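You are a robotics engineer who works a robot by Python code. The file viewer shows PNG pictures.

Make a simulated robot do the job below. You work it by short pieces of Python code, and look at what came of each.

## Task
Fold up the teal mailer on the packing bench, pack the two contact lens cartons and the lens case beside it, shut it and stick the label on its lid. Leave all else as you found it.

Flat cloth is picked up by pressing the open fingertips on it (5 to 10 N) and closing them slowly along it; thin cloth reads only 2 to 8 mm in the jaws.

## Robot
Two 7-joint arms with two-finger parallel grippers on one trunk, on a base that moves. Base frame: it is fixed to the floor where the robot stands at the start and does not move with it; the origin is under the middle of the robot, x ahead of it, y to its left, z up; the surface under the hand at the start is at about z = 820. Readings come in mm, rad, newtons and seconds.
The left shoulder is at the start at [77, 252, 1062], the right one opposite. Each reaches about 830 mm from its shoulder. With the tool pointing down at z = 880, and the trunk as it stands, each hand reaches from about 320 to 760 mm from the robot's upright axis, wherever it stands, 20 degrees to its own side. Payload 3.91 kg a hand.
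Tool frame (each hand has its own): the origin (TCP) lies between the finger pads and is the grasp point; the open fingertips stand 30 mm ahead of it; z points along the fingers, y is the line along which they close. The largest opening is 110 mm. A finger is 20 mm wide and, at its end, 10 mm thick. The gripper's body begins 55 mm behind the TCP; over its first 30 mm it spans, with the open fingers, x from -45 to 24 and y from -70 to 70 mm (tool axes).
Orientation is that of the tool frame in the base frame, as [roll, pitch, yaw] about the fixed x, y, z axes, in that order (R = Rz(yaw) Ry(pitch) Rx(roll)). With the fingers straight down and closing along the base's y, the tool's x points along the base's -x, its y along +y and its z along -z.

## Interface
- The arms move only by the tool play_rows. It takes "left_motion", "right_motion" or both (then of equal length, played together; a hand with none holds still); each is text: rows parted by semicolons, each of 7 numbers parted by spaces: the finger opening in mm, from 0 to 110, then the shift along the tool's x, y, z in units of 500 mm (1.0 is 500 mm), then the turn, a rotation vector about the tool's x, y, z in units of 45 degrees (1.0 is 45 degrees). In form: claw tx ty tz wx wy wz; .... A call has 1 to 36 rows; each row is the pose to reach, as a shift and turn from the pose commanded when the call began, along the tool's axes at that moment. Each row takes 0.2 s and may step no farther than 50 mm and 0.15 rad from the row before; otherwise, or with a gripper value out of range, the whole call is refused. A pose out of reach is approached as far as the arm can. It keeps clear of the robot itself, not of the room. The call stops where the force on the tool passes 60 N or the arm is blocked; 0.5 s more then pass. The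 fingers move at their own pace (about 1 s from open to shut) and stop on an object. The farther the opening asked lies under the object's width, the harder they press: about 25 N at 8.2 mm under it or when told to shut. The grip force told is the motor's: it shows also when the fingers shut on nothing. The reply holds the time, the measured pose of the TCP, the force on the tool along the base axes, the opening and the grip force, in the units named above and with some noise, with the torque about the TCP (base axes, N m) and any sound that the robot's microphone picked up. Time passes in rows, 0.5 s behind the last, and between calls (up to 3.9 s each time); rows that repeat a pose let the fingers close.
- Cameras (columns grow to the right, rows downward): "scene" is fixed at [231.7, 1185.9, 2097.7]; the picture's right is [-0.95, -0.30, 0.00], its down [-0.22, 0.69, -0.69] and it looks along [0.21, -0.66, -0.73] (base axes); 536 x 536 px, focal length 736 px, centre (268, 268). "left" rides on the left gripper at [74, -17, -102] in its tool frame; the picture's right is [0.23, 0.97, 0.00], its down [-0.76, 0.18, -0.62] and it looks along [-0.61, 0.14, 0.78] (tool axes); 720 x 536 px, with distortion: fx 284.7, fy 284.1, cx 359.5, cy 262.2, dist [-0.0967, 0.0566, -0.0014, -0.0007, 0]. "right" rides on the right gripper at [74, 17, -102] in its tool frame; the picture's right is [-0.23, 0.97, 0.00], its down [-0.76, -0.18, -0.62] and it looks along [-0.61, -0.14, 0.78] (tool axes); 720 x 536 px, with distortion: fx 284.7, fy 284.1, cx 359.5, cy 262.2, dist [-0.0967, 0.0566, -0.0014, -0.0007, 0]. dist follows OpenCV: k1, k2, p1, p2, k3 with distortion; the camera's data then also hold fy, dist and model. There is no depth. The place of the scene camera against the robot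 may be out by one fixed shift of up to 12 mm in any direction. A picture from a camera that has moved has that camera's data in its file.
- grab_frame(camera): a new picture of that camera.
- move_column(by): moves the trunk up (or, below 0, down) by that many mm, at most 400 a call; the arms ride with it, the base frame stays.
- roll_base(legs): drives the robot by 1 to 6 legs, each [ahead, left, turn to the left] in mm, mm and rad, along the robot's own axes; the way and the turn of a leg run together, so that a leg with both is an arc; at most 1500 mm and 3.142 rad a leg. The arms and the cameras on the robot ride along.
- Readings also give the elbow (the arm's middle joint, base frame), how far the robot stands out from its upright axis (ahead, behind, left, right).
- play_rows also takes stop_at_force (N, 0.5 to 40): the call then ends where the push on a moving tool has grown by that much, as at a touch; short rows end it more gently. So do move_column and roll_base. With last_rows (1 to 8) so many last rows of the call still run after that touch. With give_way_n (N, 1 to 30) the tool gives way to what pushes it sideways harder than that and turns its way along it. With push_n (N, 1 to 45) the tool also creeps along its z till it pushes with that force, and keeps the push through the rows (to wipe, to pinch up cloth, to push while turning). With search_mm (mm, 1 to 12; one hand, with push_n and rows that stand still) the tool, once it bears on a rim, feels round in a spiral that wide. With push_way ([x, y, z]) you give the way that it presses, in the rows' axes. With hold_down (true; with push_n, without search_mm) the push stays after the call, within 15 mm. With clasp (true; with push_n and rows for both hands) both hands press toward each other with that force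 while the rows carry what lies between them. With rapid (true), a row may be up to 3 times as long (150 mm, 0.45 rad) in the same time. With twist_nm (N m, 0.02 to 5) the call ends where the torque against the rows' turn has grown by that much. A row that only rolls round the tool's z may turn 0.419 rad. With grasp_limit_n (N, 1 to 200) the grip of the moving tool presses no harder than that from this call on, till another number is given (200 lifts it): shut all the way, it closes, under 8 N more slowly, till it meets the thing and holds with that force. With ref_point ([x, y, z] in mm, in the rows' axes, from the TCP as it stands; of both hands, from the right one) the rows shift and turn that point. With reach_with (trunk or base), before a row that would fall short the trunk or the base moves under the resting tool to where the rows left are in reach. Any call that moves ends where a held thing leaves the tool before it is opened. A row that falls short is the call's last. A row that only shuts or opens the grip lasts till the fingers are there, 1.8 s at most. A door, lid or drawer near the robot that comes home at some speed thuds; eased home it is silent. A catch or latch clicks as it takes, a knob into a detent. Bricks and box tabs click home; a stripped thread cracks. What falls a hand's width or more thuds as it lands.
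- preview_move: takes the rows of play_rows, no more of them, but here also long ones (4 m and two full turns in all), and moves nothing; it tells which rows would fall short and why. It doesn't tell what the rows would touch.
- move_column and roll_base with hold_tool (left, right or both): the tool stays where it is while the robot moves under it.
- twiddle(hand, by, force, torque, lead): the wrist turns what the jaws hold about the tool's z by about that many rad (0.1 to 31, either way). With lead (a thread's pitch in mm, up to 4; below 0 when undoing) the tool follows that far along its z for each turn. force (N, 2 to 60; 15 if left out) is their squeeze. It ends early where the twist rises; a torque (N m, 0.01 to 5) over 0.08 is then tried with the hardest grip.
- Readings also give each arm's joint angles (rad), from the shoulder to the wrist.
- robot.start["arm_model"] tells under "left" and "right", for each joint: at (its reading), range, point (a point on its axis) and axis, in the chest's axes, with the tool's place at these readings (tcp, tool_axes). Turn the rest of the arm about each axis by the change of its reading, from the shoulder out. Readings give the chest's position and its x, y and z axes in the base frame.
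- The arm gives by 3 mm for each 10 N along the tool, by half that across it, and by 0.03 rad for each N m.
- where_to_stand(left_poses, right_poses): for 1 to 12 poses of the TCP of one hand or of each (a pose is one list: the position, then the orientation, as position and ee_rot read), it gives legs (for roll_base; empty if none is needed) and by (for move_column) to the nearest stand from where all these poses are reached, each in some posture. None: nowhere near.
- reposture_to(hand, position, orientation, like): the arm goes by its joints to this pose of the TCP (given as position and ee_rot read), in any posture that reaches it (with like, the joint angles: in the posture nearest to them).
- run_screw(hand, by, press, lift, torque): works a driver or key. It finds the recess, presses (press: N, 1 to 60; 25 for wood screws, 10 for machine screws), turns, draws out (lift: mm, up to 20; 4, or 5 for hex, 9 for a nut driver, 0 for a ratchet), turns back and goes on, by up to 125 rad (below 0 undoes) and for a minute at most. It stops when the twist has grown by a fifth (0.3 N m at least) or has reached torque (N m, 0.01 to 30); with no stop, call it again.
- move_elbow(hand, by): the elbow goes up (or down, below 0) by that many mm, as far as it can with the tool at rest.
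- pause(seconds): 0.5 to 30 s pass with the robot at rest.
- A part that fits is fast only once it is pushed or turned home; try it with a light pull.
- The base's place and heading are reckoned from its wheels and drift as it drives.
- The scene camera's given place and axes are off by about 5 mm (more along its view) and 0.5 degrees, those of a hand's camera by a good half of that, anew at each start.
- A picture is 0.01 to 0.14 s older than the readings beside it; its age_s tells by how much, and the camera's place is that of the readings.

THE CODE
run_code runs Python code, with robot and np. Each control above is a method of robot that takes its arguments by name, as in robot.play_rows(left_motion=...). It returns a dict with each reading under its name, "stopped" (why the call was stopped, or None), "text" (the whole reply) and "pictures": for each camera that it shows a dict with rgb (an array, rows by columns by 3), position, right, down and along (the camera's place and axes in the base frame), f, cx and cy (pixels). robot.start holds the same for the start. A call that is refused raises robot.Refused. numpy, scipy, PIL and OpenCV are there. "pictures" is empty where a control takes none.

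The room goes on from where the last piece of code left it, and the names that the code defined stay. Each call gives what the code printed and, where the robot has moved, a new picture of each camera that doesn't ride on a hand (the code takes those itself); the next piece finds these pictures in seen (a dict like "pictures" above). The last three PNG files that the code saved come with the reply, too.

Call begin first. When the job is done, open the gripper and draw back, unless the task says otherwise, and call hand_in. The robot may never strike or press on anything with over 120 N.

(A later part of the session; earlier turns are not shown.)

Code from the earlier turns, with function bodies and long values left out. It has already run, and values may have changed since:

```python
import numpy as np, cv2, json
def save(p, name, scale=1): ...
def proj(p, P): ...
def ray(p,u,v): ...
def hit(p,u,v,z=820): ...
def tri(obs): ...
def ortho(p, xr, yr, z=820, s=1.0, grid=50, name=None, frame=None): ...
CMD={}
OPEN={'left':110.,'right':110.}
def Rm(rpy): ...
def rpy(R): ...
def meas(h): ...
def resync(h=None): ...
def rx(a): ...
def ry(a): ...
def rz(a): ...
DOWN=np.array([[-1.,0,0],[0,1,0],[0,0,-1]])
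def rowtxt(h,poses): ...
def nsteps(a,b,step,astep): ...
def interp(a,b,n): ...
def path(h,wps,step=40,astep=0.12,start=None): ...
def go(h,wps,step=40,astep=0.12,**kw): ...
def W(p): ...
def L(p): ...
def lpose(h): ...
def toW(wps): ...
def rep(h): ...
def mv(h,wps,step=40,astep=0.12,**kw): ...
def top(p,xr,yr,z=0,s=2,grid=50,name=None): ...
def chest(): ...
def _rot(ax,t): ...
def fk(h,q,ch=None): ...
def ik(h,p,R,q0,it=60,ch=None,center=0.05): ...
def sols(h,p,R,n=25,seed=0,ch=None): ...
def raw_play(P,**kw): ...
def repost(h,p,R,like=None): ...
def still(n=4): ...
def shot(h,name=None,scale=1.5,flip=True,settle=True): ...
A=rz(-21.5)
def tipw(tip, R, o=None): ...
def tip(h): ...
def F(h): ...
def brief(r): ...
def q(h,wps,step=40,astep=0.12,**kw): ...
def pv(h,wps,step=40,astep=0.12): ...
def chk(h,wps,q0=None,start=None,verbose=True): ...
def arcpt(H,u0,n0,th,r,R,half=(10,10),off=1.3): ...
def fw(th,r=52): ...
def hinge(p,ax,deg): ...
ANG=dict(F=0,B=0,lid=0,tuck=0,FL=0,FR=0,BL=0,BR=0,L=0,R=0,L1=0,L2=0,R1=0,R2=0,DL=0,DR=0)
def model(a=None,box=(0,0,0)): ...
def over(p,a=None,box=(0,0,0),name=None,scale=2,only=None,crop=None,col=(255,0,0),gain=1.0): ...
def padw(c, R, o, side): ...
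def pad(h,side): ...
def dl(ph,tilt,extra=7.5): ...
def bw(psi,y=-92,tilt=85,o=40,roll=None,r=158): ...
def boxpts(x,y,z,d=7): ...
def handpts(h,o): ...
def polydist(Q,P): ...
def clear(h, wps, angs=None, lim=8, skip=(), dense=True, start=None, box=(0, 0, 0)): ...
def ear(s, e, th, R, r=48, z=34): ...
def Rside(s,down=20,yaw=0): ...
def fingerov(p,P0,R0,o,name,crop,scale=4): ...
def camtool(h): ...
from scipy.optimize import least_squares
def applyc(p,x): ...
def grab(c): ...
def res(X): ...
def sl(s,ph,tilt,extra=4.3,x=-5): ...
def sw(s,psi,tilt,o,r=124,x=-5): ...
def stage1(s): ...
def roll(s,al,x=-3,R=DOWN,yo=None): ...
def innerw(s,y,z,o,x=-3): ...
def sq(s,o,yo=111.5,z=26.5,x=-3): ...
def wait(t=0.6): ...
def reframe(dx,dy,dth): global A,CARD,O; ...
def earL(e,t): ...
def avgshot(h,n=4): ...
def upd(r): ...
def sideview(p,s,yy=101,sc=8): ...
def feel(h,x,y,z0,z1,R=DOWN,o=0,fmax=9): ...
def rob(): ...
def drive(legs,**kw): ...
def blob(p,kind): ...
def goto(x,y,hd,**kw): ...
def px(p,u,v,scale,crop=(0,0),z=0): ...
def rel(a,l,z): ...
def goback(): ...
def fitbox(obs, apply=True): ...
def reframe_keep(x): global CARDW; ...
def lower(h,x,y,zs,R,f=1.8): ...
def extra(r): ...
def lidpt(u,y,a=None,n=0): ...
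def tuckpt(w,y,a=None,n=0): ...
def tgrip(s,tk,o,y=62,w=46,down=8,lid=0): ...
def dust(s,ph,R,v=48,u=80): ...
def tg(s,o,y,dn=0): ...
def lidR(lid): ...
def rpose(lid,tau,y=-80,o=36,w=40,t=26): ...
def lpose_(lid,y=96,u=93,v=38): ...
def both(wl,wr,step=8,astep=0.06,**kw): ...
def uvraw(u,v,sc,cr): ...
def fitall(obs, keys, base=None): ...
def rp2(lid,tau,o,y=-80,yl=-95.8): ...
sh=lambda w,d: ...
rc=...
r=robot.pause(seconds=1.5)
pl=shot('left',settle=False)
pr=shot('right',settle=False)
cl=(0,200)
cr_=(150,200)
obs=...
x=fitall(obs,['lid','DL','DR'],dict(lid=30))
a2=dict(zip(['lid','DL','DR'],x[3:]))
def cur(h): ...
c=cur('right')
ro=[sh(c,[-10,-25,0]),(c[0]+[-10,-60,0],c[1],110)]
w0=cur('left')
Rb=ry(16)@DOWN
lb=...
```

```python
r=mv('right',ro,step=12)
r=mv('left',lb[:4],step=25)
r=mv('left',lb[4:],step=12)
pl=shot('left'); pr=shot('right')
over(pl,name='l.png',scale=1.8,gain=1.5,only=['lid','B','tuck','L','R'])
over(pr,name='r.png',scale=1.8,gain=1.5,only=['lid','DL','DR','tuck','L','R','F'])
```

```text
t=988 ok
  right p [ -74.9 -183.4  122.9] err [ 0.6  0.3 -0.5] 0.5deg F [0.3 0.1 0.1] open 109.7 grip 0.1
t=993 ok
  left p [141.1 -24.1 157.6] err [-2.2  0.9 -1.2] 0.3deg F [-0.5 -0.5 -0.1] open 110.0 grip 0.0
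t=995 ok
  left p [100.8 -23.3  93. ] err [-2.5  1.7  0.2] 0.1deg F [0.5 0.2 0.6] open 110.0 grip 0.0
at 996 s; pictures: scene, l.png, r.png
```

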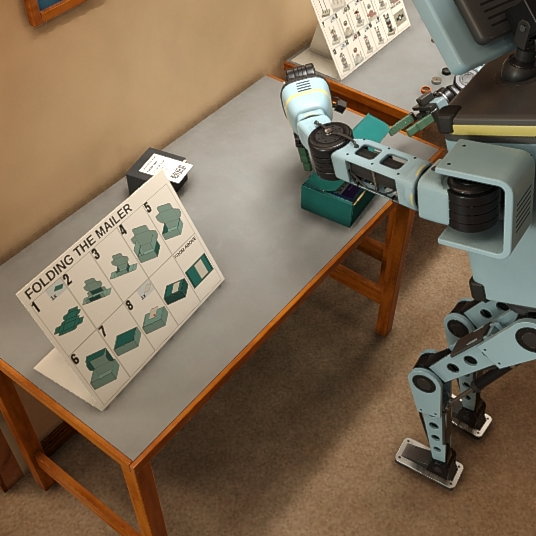

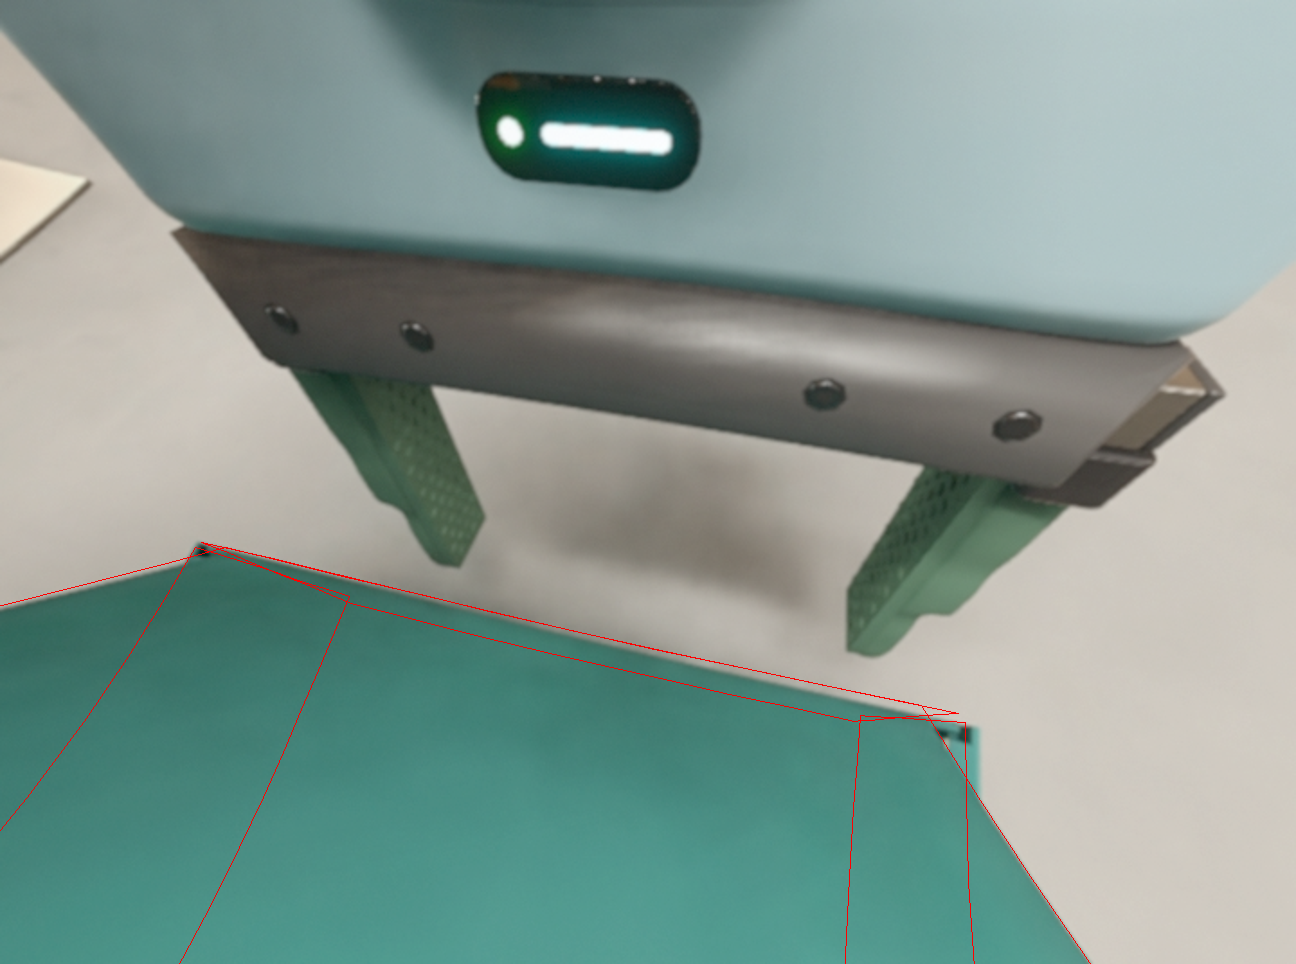

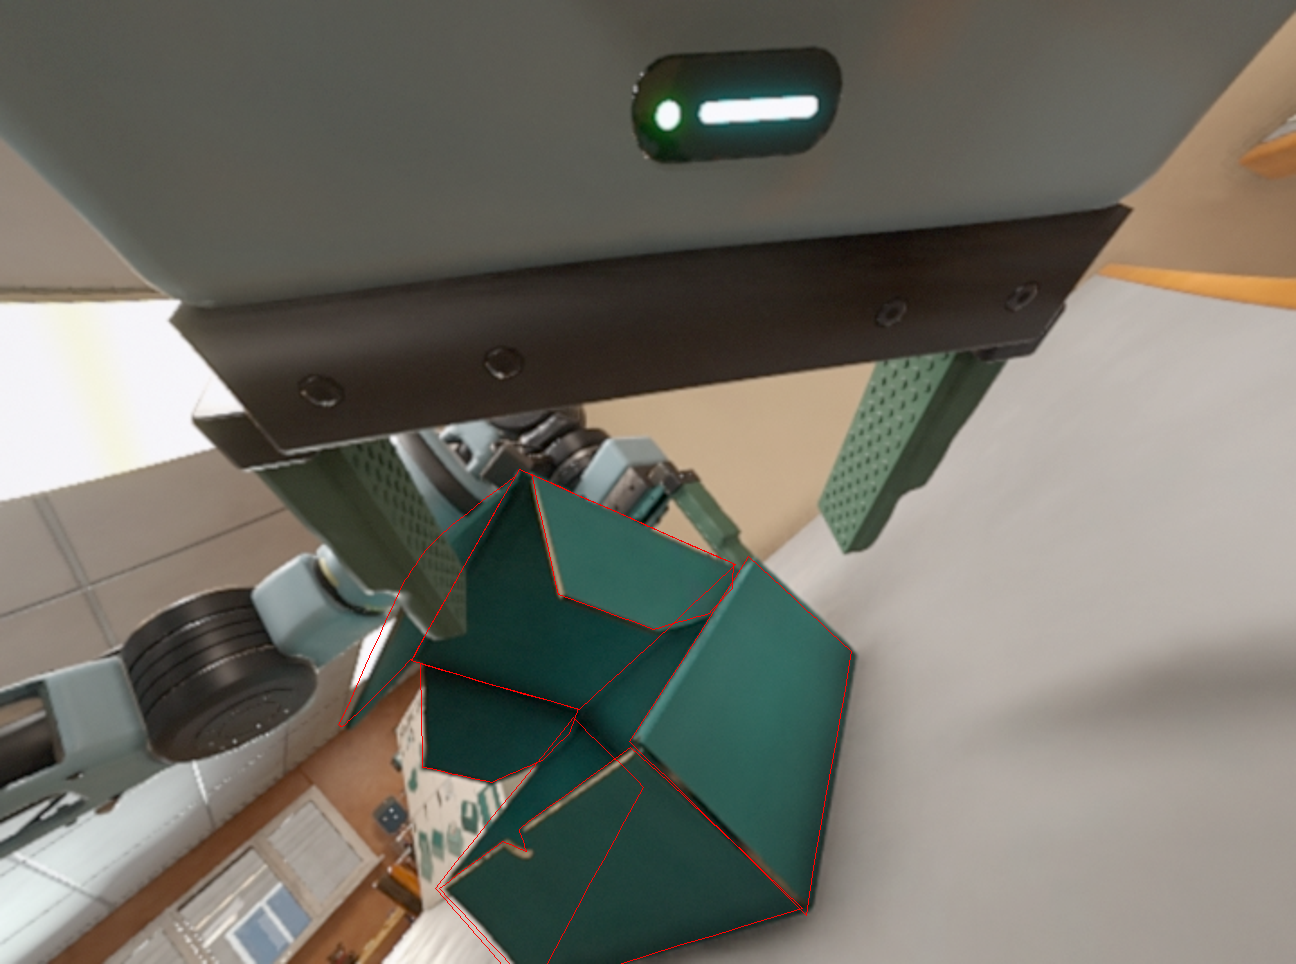

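```python
r=mv('left',[tipw((83,-25,64),Rb,110)],step=2)
wait(0.6); print('front edge x',(tip('left')+10*(A.T@CMD['left'][1])[:,0]).round(1))
def rq(lid,tau,y=-62,o=110,t=32,wn=28,off=0,dx=0):
    R=lidR(lid)@rx(90-t)@DOWN; xt=R[:,0]
    a=dict(lid=lid,tuck=tau)
    c=tuckpt(wn,y,a,n=1.3+off)+10*xt if tau>=90 else tuckpt(wn+20,y,a,n=1.3+off)-10*xt
    return padw(c+[dx,0,0],R,o,1)
s0=rq(35,67,off=10)
ap=[sh(rq(35,67,off=22),[0,-70,0]),rq(35,67,off=22),s0]
clear('right',ap,lim=15); chk('right',ap); pv('right',ap)
sq=[(35,67),(35,75),(36,82),(38,88),(42,90),(47,90),(52,92),(55,97),(58,102),(60,104),(63,104),(66,102),(69,100),(71,98.5)]
RQ=[rq(*s) for s in sq]
clear('right',RQ,angs=[dict(lid=l,tuck=t) for l,t in sq],skip=('tuck',),lim=12); chk('right',ap+RQ); pv('right',ap+RQ)
```

```text
t=998 ok
  left p [ 90.2 -25.3  92.2] err [-1.1 -0.3 -0.6] 0.2deg F [ 0.3 -0.3  0.6] open 110.0 grip 0.0
front edge x [ 72.2 -25.4  66.1]
clear: {'finger-tuck': (11.6, 2)}
rows 7 maxerr 0.0 margin,joint,row (np.float64(0.25), 4, 0) q [ 1.23  1.07 -1.08  2.19  1.69 -0.59  0.39] elbow [-274.8  -513.06  253.2 ]
preview: every row is in reach
clear: {'finger-R': (12.0, 13), 'finger-F': (8.4, 13)}
rows 21 maxerr 0.0 margin,joint,row (np.float64(0.25), 4, 0) q [ 0.58  0.93 -0.76  2.09  1.8  -0.29 -0.71] elbow [-354.61 -482.06  155.83]
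preview: every row is in reach
at 998 s; pictures: scene
```

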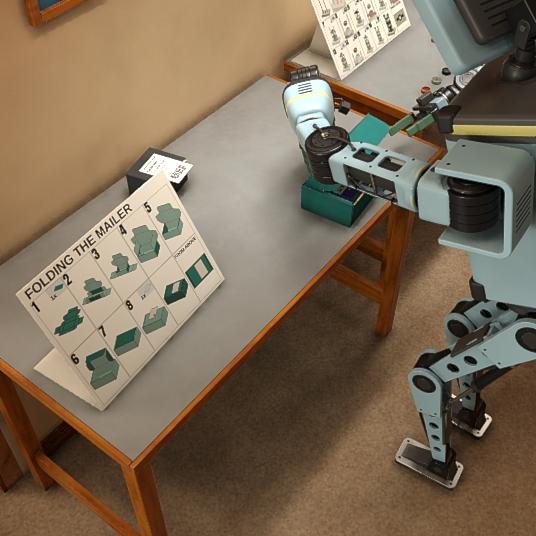

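```python
r=mv('right',ap,step=15)
r=mv('right',RQ[:7],step=4)
r=robot.pause(seconds=1.5); upd(r); rep('left'); rep('right')
pl=shot('left',settle=False); pr=shot('right',settle=False)
aa=dict(lid=52,tuck=92)
over(pl,aa,name='l.png',scale=1.5,gain=1.5,only=['lid','B','tuck','L','R'])
over(pr,aa,name='r.png',scale=2.5,crop=(120,200,620,536),gain=1.6,only=['lid','DL','DR','tuck','L','R','F'])
```

```text
t=1001 ok
  right p [ -21.3 -118.3  172.7] err [ 0.4 -1.7 -1.3] 0.3deg F [-0.6 -0.3  0.4] open 109.7 grip 0.2
t=1005 ok
  right p [ -30.7 -116.3  116.9] err [-1.6  0.3 -0.2] 0.4deg F [-1.9  1.1  3.3] open 110.0 grip 1.6
  left p [ 90.2 -25.3  92.5] err [-1.1 -0.3 -0.3] 0.2deg F [ 0.9 -0.3 -0.2] open 110.0 grip 0.1
  right p [ -30.7 -116.3  116.8] err [-1.6  0.3 -0.3] 0.4deg F [-3.8  0.6  3.1] open 110.0 grip 1.3
at 1007 s; pictures: scene, l.png, r.png
```

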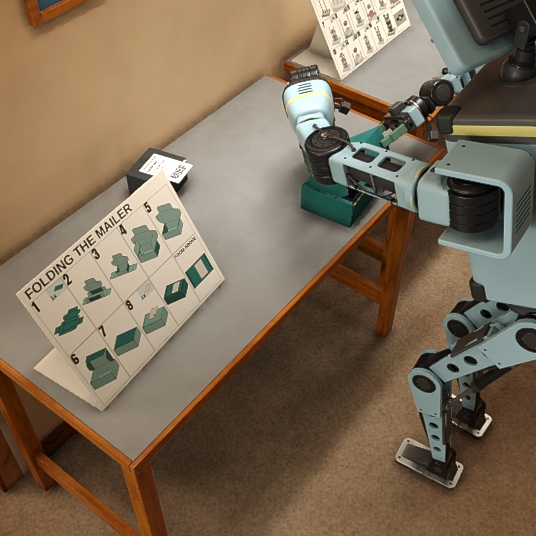

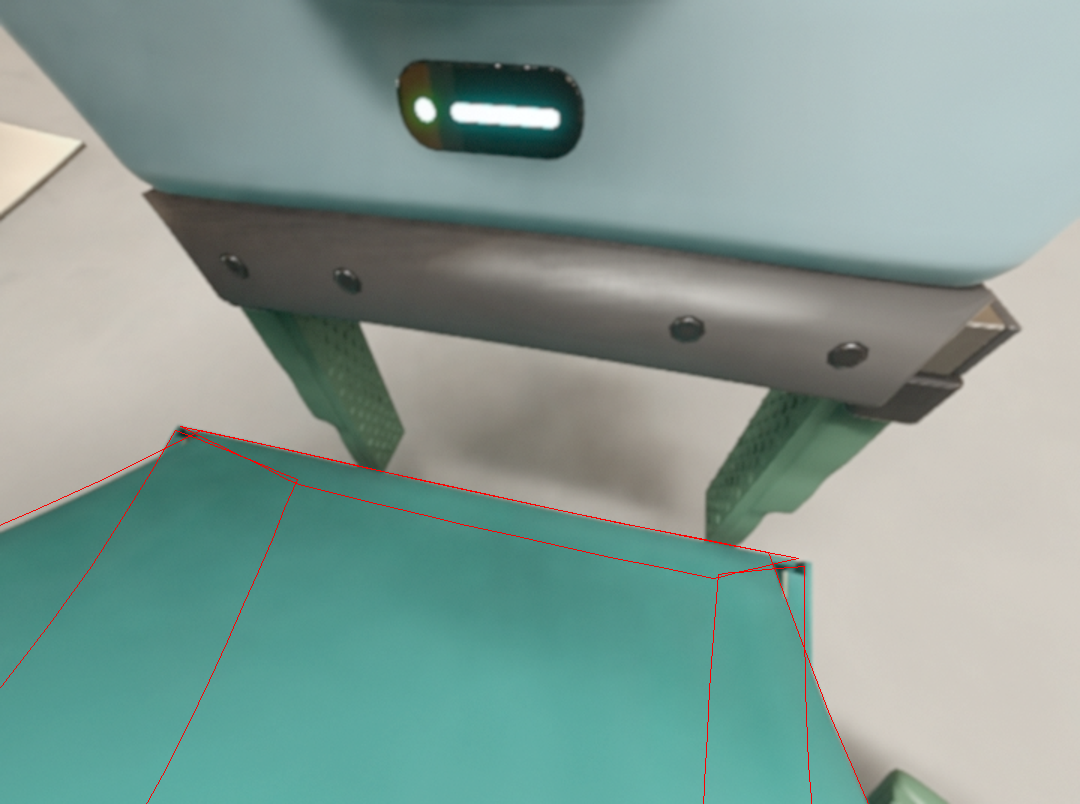

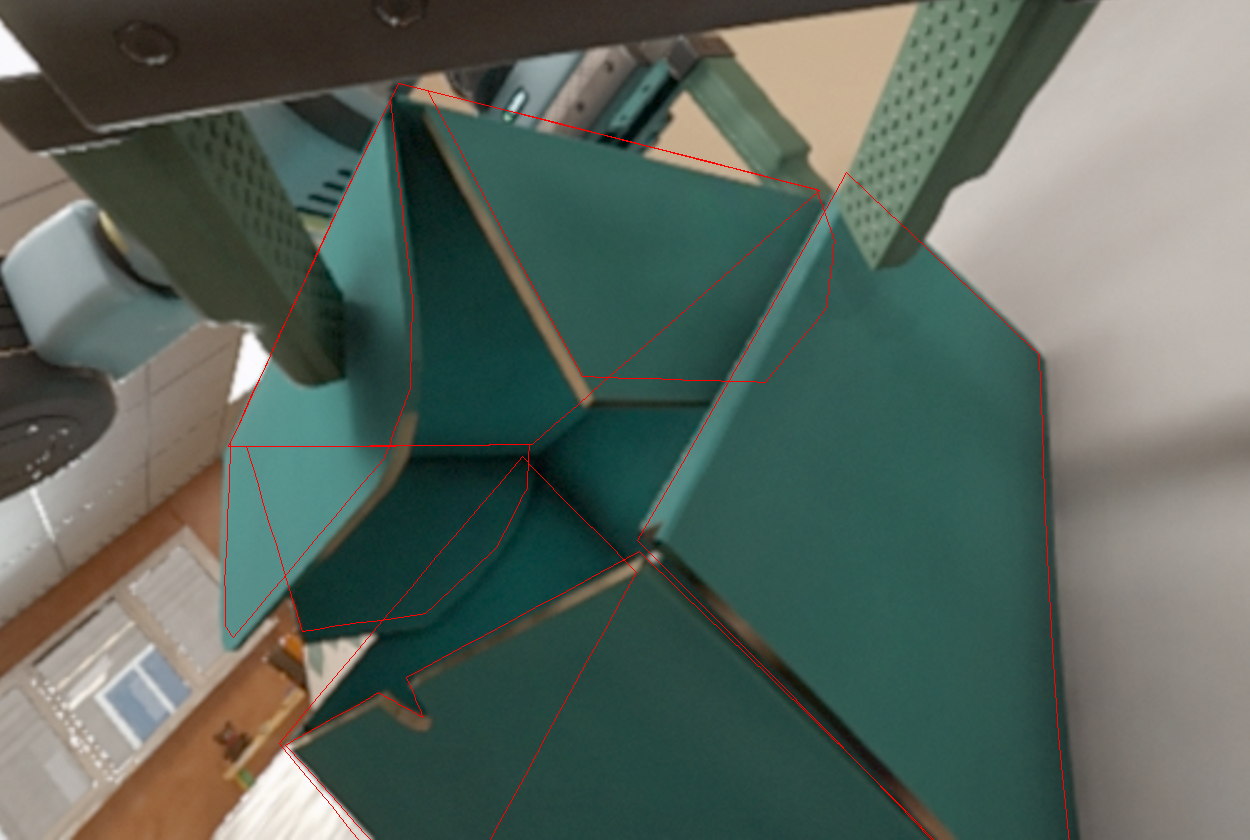

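```python
r=mv('right',[rq(54,97),rq(56,102)],step=2)
r=robot.pause(seconds=1.5); upd(r); rep('left'); rep('right')
pr=shot('right',settle=False)
aa=dict(lid=58,tuck=102)
over(pr,aa,name='r.png',scale=4,crop=(180,300,460,536),gain=1.6,only=['lid','tuck','F'])
over(pr,aa,name='r2.png',scale=4,crop=(180,220,460,536),gain=1.6,only=['none'])
```

```text
t=1008 ok
  right p [ -30.4 -115.9  109.4] err [-3.1  0.7  2.1] 1.0deg F [-4.5  0.3  2.3] open 110.0 grip 1.7
  left p [ 90.4 -25.4  92.6] err [-0.9 -0.4 -0.2] 0.1deg F [ 3.  -0.3  0.7] open 110.0 grip 0.1
  right p [ -30.2 -116.   109.4] err [-2.9  0.6  2.1] 0.7deg F [-3.9 -0.6  2.8] open 110.0 grip 1.1
at 1010 s; pictures: scene, r.png, r2.png
```

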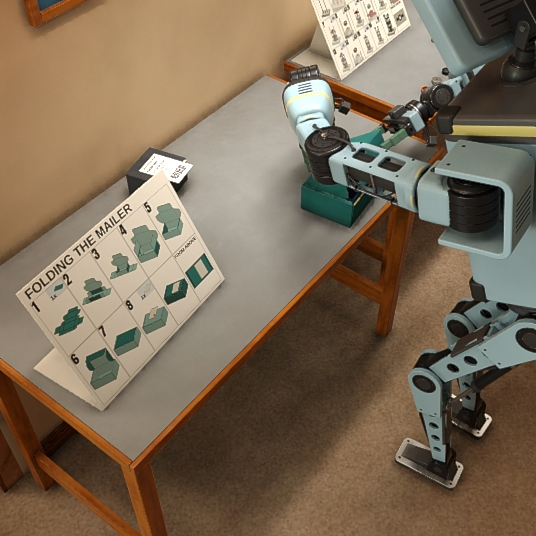

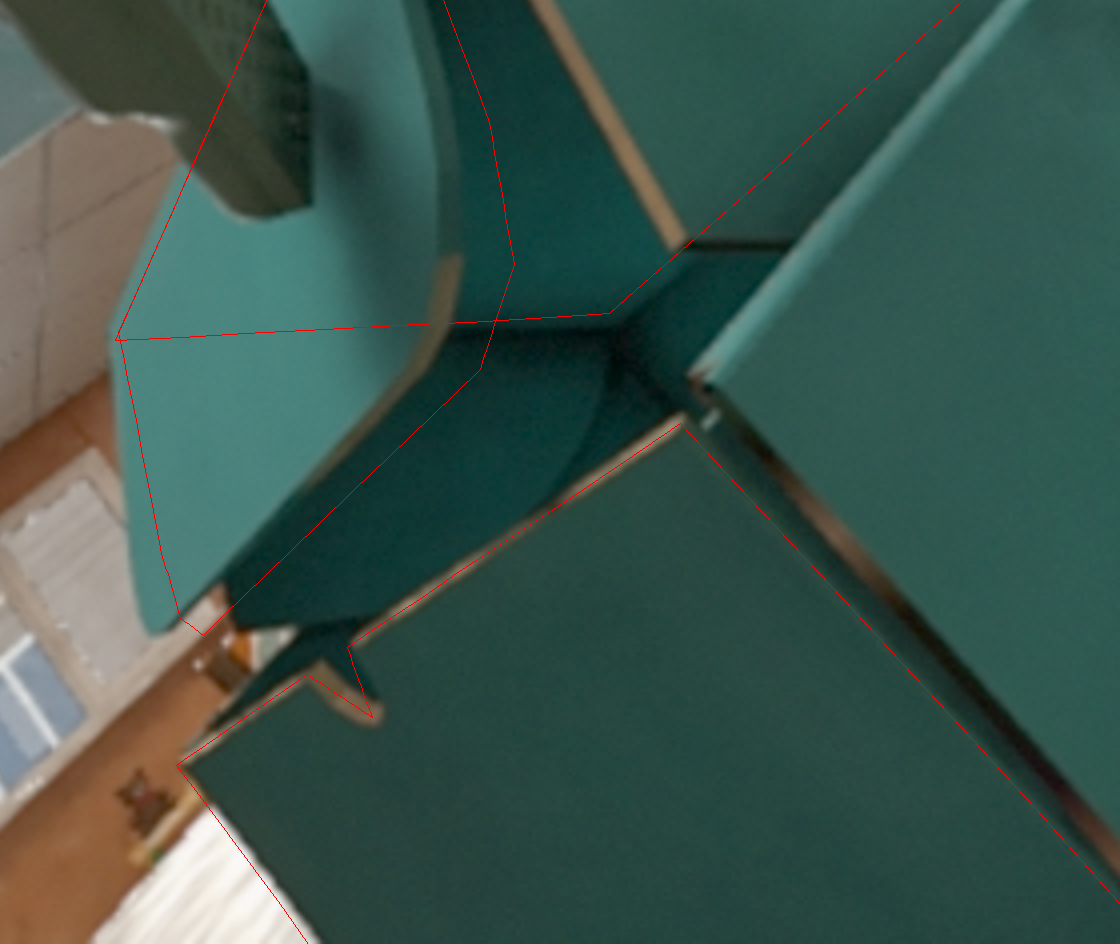

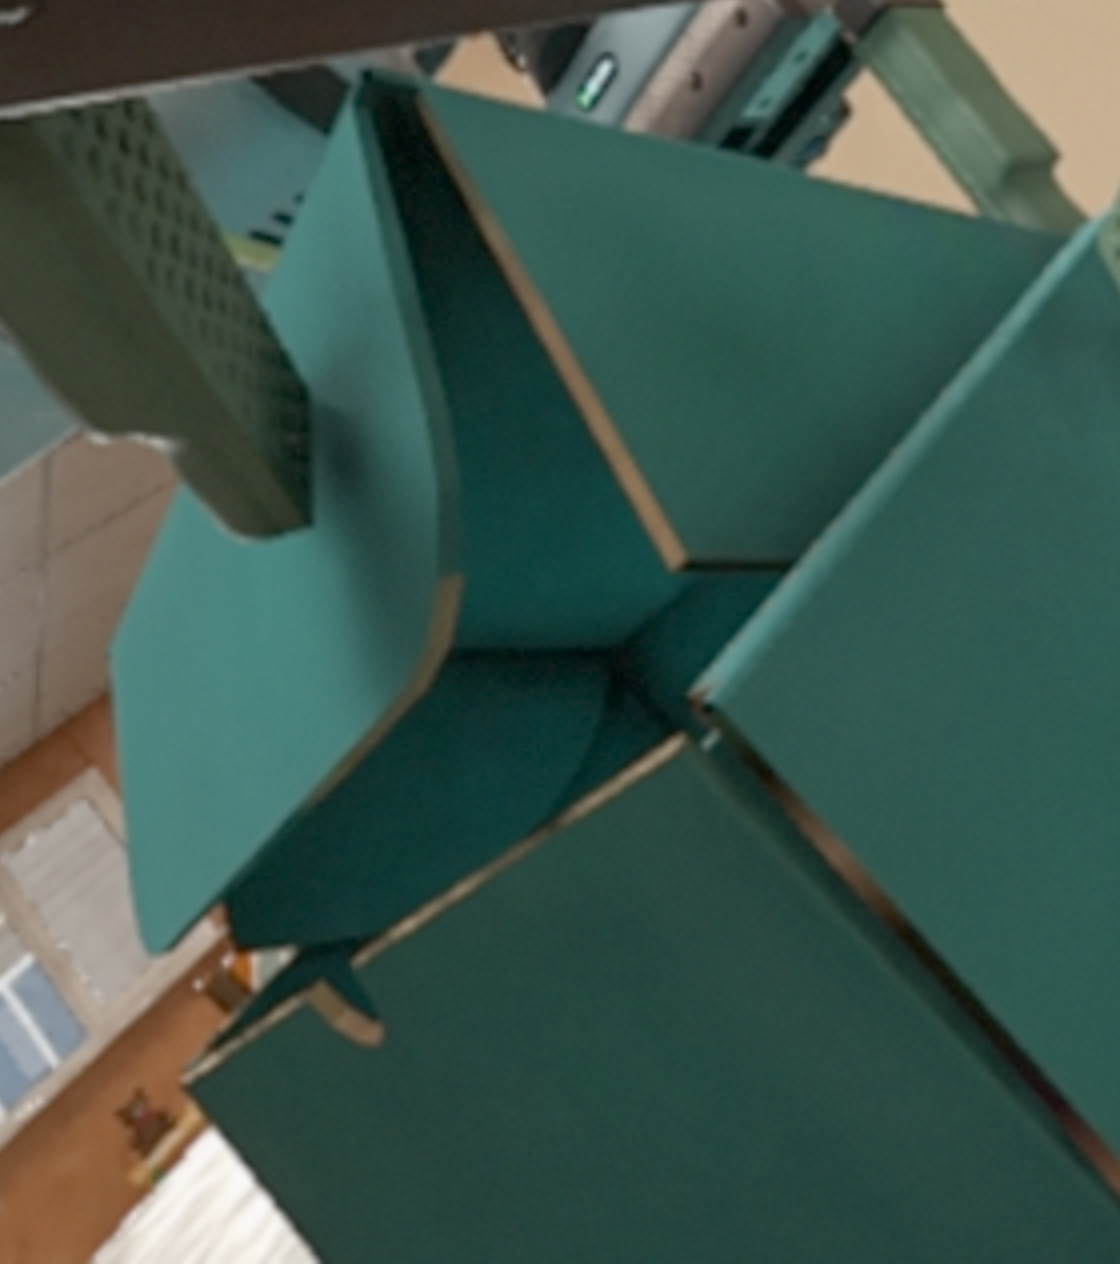

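```python
def linefit(p,sc,cr,lidn,lidf,tips,walls):
    def ln(P0,P1,uv):
        seg=proj(p,np.array([W(P) for P in np.linspace(P0,P1,60)])); t=uvraw(*uv,sc,cr); i=min(np.argmin(np.linalg.norm(seg-t,axis=1)),58)
        d=seg[i+1]-seg[i]; d/=np.linalg.norm(d); return d[0]*(t-seg[i])[1]-d[1]*(t-seg[i])[0]
    def res(x):
        a=dict(lid=x[0],tuck=x[1]); o=np.array([x[2],x[3],0]); r=[]
        r+=list(proj(p,W(lidpt(132,-97.5,a)+o))-uvraw(*lidn,sc,cr)); r+=list(proj(p,W(lidpt(132,97.5,a)+o))-uvraw(*lidf,sc,cr))
        r+=[ln(tuckpt(69,-90,a)+o,tuckpt(69,90,a)+o,uv) for uv in tips]
        r+=[ln(np.array([-70.5,-110,79])+o,np.array([-70.5,110,79])+o,uv) for uv in walls]
        r+=[x[3]*0.3]
        return np.array(r)
    s=least_squares(res,[58,98,0,0]); a=dict(lid=s.x[0],tuck=s.x[1]); print(s.x.round(1),res(s.x).round(1),'tip outer',tuckpt(69,0,a,n=1.3).round(1)); return s.x
xx=linefit(pr,4,(180,220),(366,72),(110,655),[(400,705),(310,808),(200,918)],[(675,742),(520,850),(365,957),(200,1072)])
print(pad('right',1))
```

```text
[57.8 95.5 -4.7 -3.5] [ 2.4  1.9  2.7 -2.5  0.5 -0.8  0.3 -4.  -3.8 -3.5 -2.9 -1. ] tip outer [-70.5   0.   96.1]
[-55.27 -61.74 128.32]
at 1010 s; pictures: none, as the robot has not moved
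```

```python
r=mv('right',[rq(57,102,off=-4)],step=1.5)
r=robot.pause(seconds=1.5); upd(r); rep('left'); rep('right')
pr=shot('right',settle=False)
over(pr,dict(lid=59,tuck=102),name='r.png',scale=4,crop=(180,220,460,536),gain=1.6,only=['tuck'])
over(pr,aa,name='r2.png',scale=4,crop=(180,220,460,536),gain=1.6,only=['none'])
```

```text
t=1011 ok
  right p [ -26.9 -116.   104.9] err [-2.7  0.5  1. ] 0.6deg F [-5.  -1.9  3.4] open 110.0 grip 1.0
  left p [ 90.5 -25.5  92.6] err [-0.8 -0.5 -0.2] 0.2deg F [2.2 0.3 0. ] open 110.0 grip 0.1
  right p [ -26.7 -116.   104.9] err [-2.6  0.6  1. ] 0.5deg F [-3.9 -1.2  2.6] open 110.0 grip 0.9
at 1012 s; pictures: scene, r.png, r2.png
```

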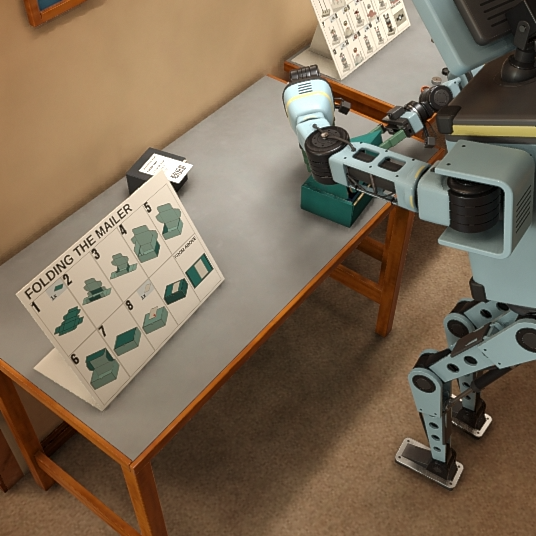

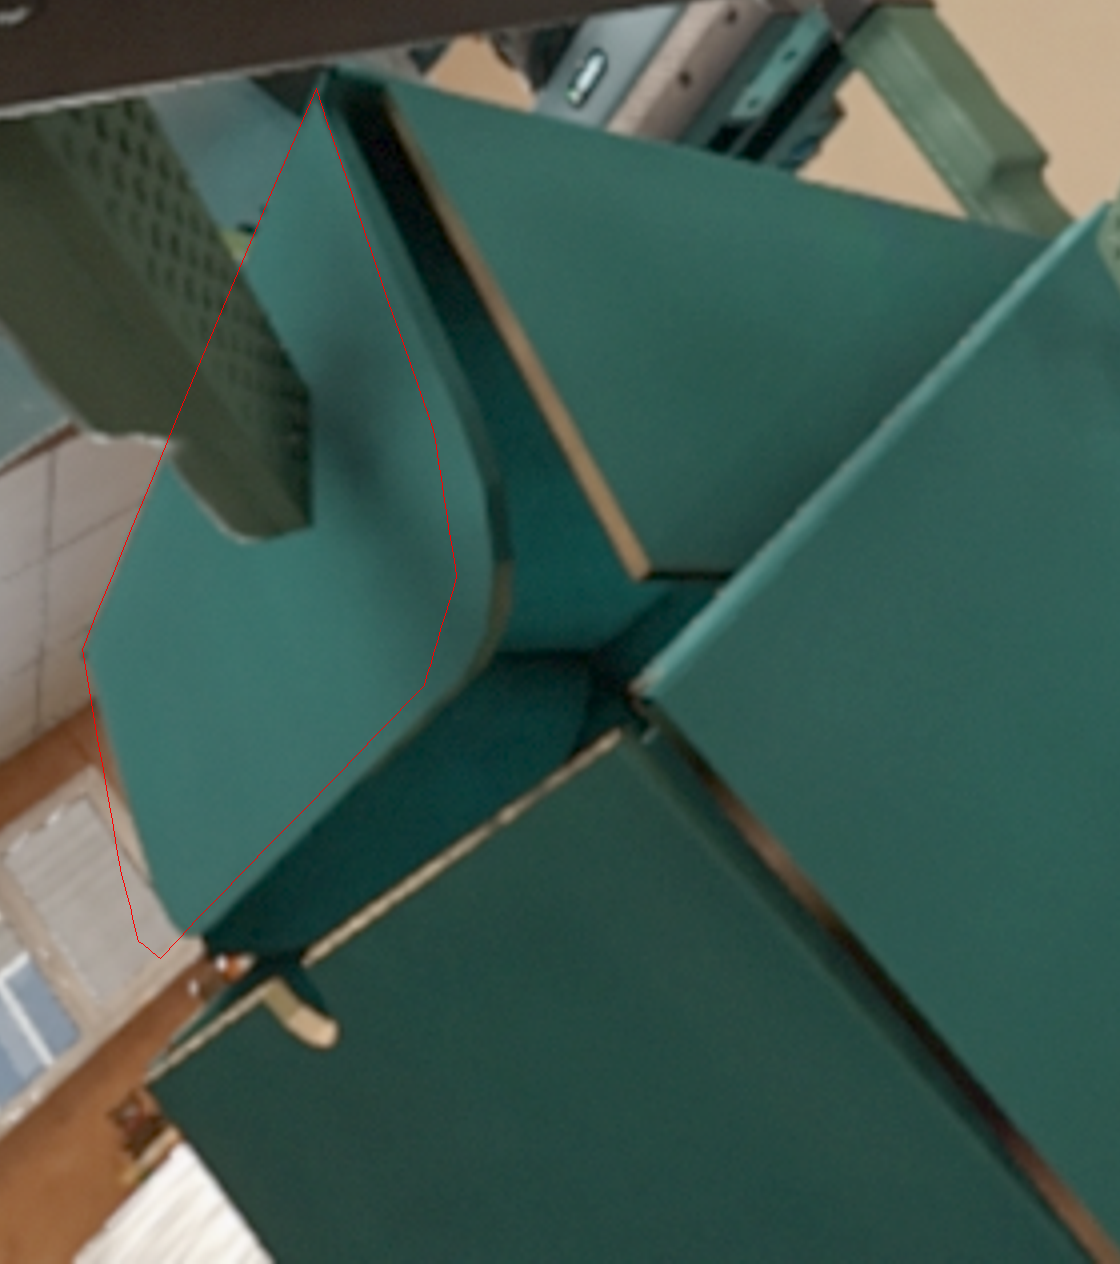

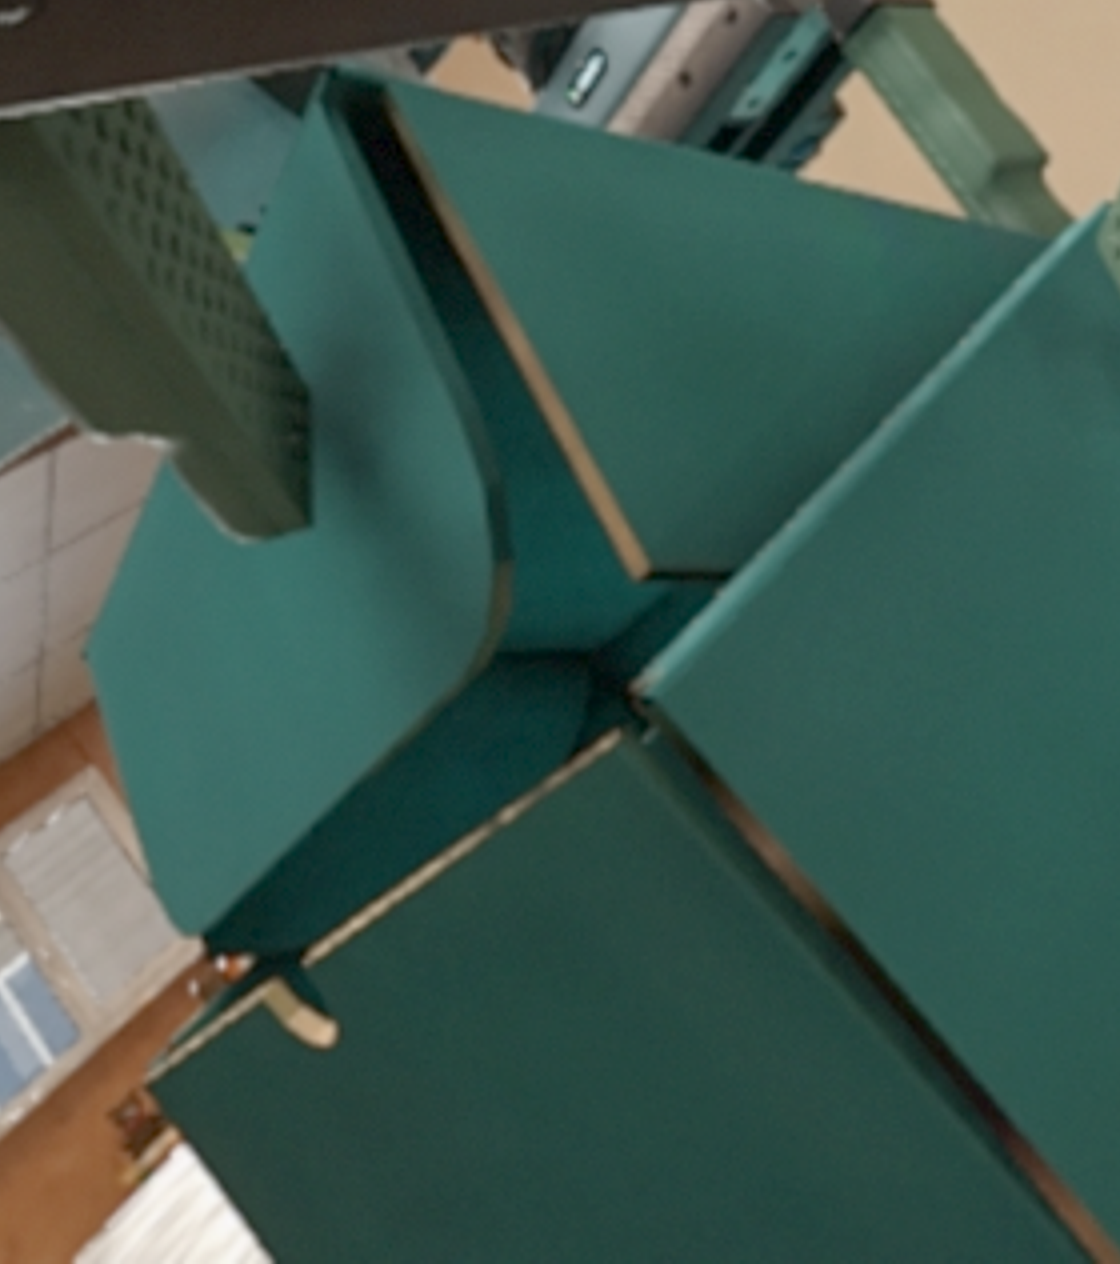

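```python
xx=linefit(pr,4,(180,220),(331,68),(85,655),[(440,703),(330,812),(215,928)],[(612,740),(470,845),(312,960),(165,1068)])
print(pad('right',1))
```

```text
[ 59.7 104.7  -2.   -2.2] [  2.5   2.1   3.4  -2.7   0.4   0.   -0.6 -14.9 -12.7 -10.   -7.2  -0.6] tip outer [-61.    0.   86.8]
[-52.   -61.61 123.  ]
at 1012 s; pictures: none, as the robot has not moved
```

```python
over(pr,dict(lid=59.7,tuck=104.7),box=(-2,-2,0),name='r.png',scale=2.2,crop=(150,200,720,536),gain=1.6,only=['tuck','F','R','lid'])
pl=shot('left',settle=False); over(pl,dict(lid=59.7,tuck=104.7),name='l.png',scale=1.5,gain=1.5,only=['lid','B','tuck','L','R'])
print(L(pr['position']))
```

```text
[-124.55 -191.91   83.08]
at 1012 s; pictures: r.png, l.png
```

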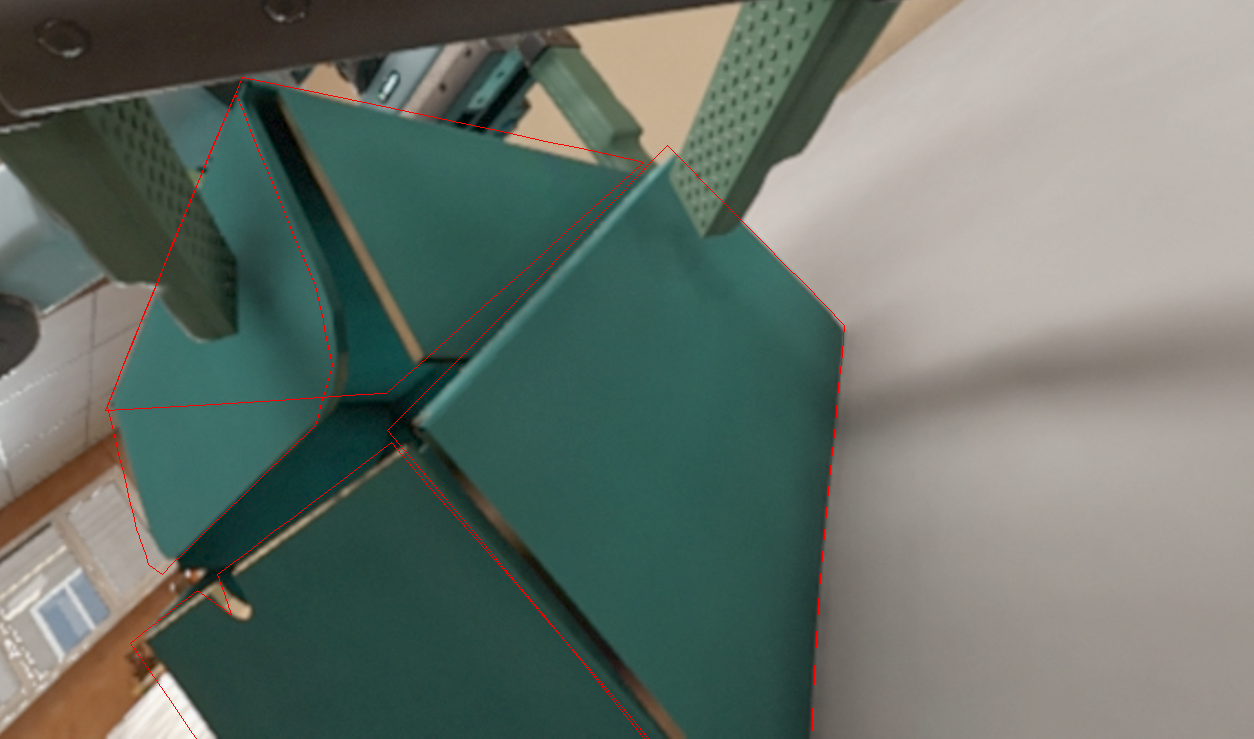

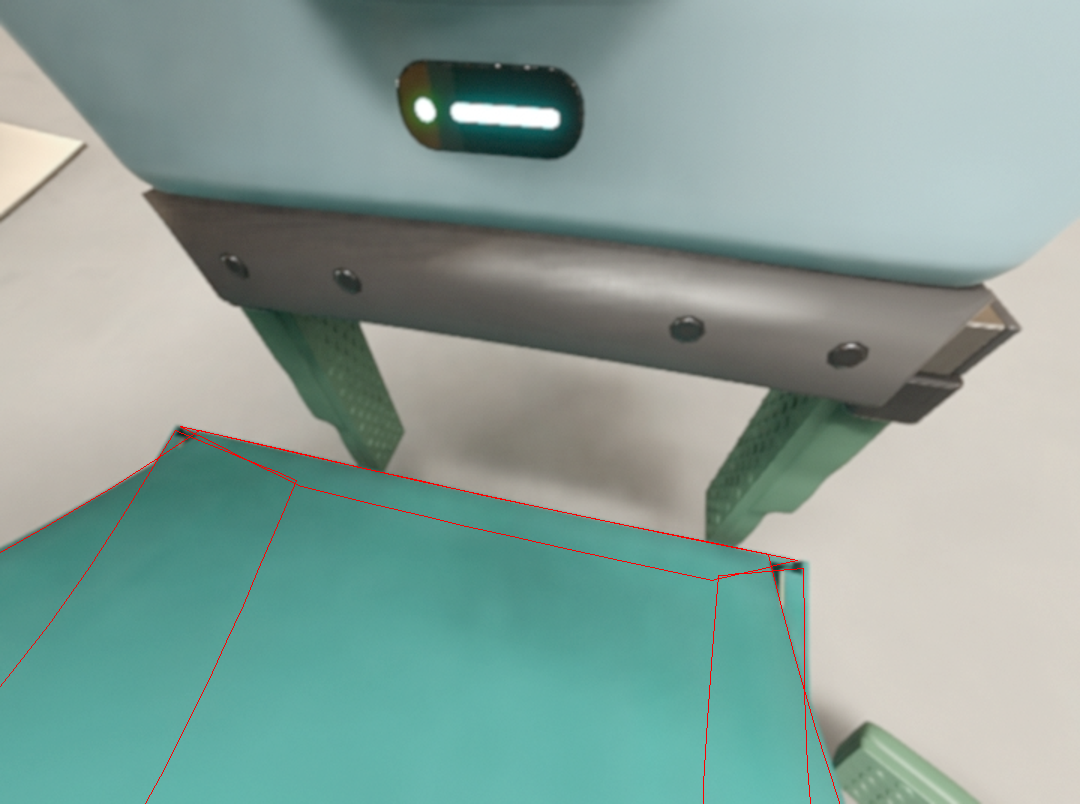

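```python
r=mv('right',[rq(60,101.5,off=-3.5),rq(63,101,off=-3.5),rq(66,99.5,off=-3.5)],step=2)
r=robot.pause(seconds=1.5); upd(r); rep('left'); rep('right')
pr=shot('right',settle=False)
over(pr,aa,name='r2.png',scale=4,crop=(150,220,430,536),gain=1.6,only=['none']); print(pad('right',1))
```

```text
t=1014 ok
  right p [ -29.3 -115.1   88.9] err [-0.8  1.5  0. ] 0.5deg F [-3.7  0.6  2. ] open 110.0 grip 1.2
  left p [ 90.4 -25.4  92.5] err [-0.9 -0.4 -0.3] 0.1deg F [ 2.8 -0.   1.2] open 110.0 grip 0.1
  right p [ -29.2 -115.1   88.9] err [-0.7  1.5  0. ] 0.5deg F [-2.8  0.   2.5] open 110.0 grip 0.9
[-57.01 -60.72 103.11]
at 1016 s; pictures: scene, r2.png
```

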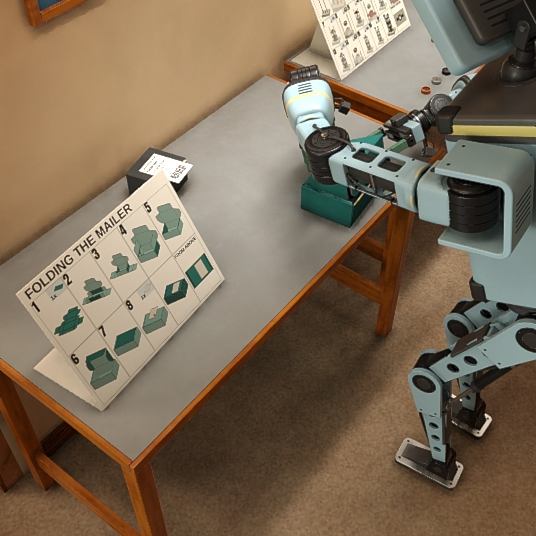

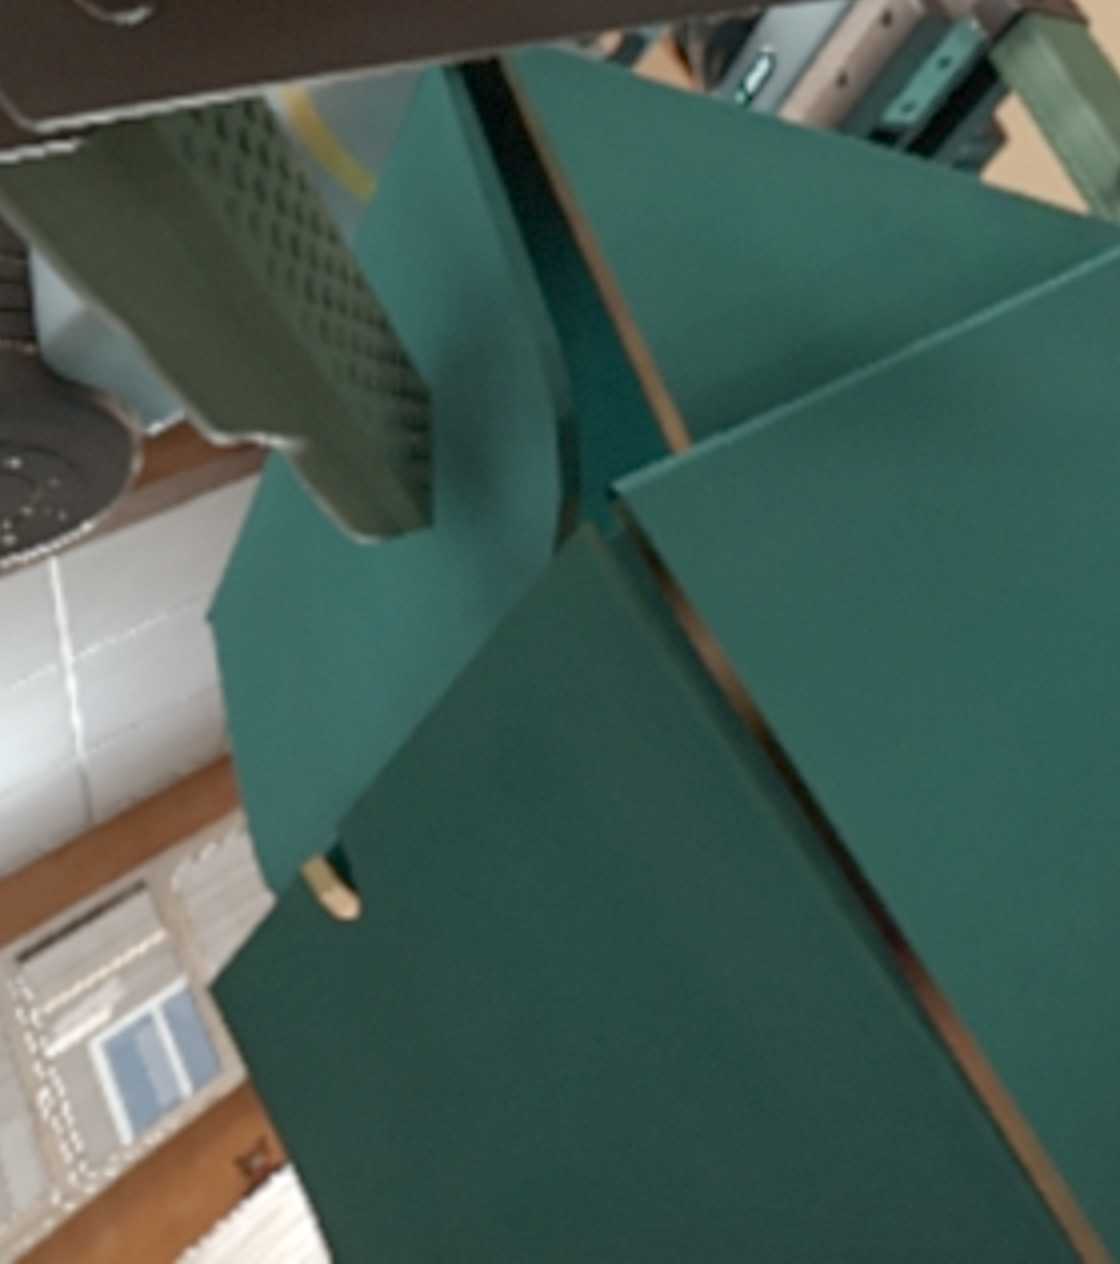

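```python
r=mv('right',[rq(68.5,98.5,off=-3.5),rq(71,97.5,off=-3.5)],step=2)
r=robot.pause(seconds=1.5); upd(r); rep('left'); rep('right')
pr=shot('right',settle=False)
over(pr,dict(lid=71,tuck=100),name='r2.png',scale=3,crop=(100,200,500,536),gain=1.6,only=['lid','F','tuck']); print(pad('right',1))
```

```text
t=1018 ok
  right p [ -30.5 -117.2   80. ] err [-0.6 -0.6 -0.2] 0.2deg F [-1.4  0.4  2. ] open 109.9 grip 1.3
  left p [ 90.4 -25.5  92.4] err [-0.9 -0.5 -0.4] 0.1deg F [ 2.2 -0.8  0. ] open 110.0 grip 0.0
  right p [ -30.4 -117.2   80.1] err [-0.5 -0.6 -0.1] 0.3deg F [-3.   0.4  0.8] open 109.9 grip 1.6
[-59.04 -62.72  91.79]
at 1019 s; pictures: scene, r2.png
```

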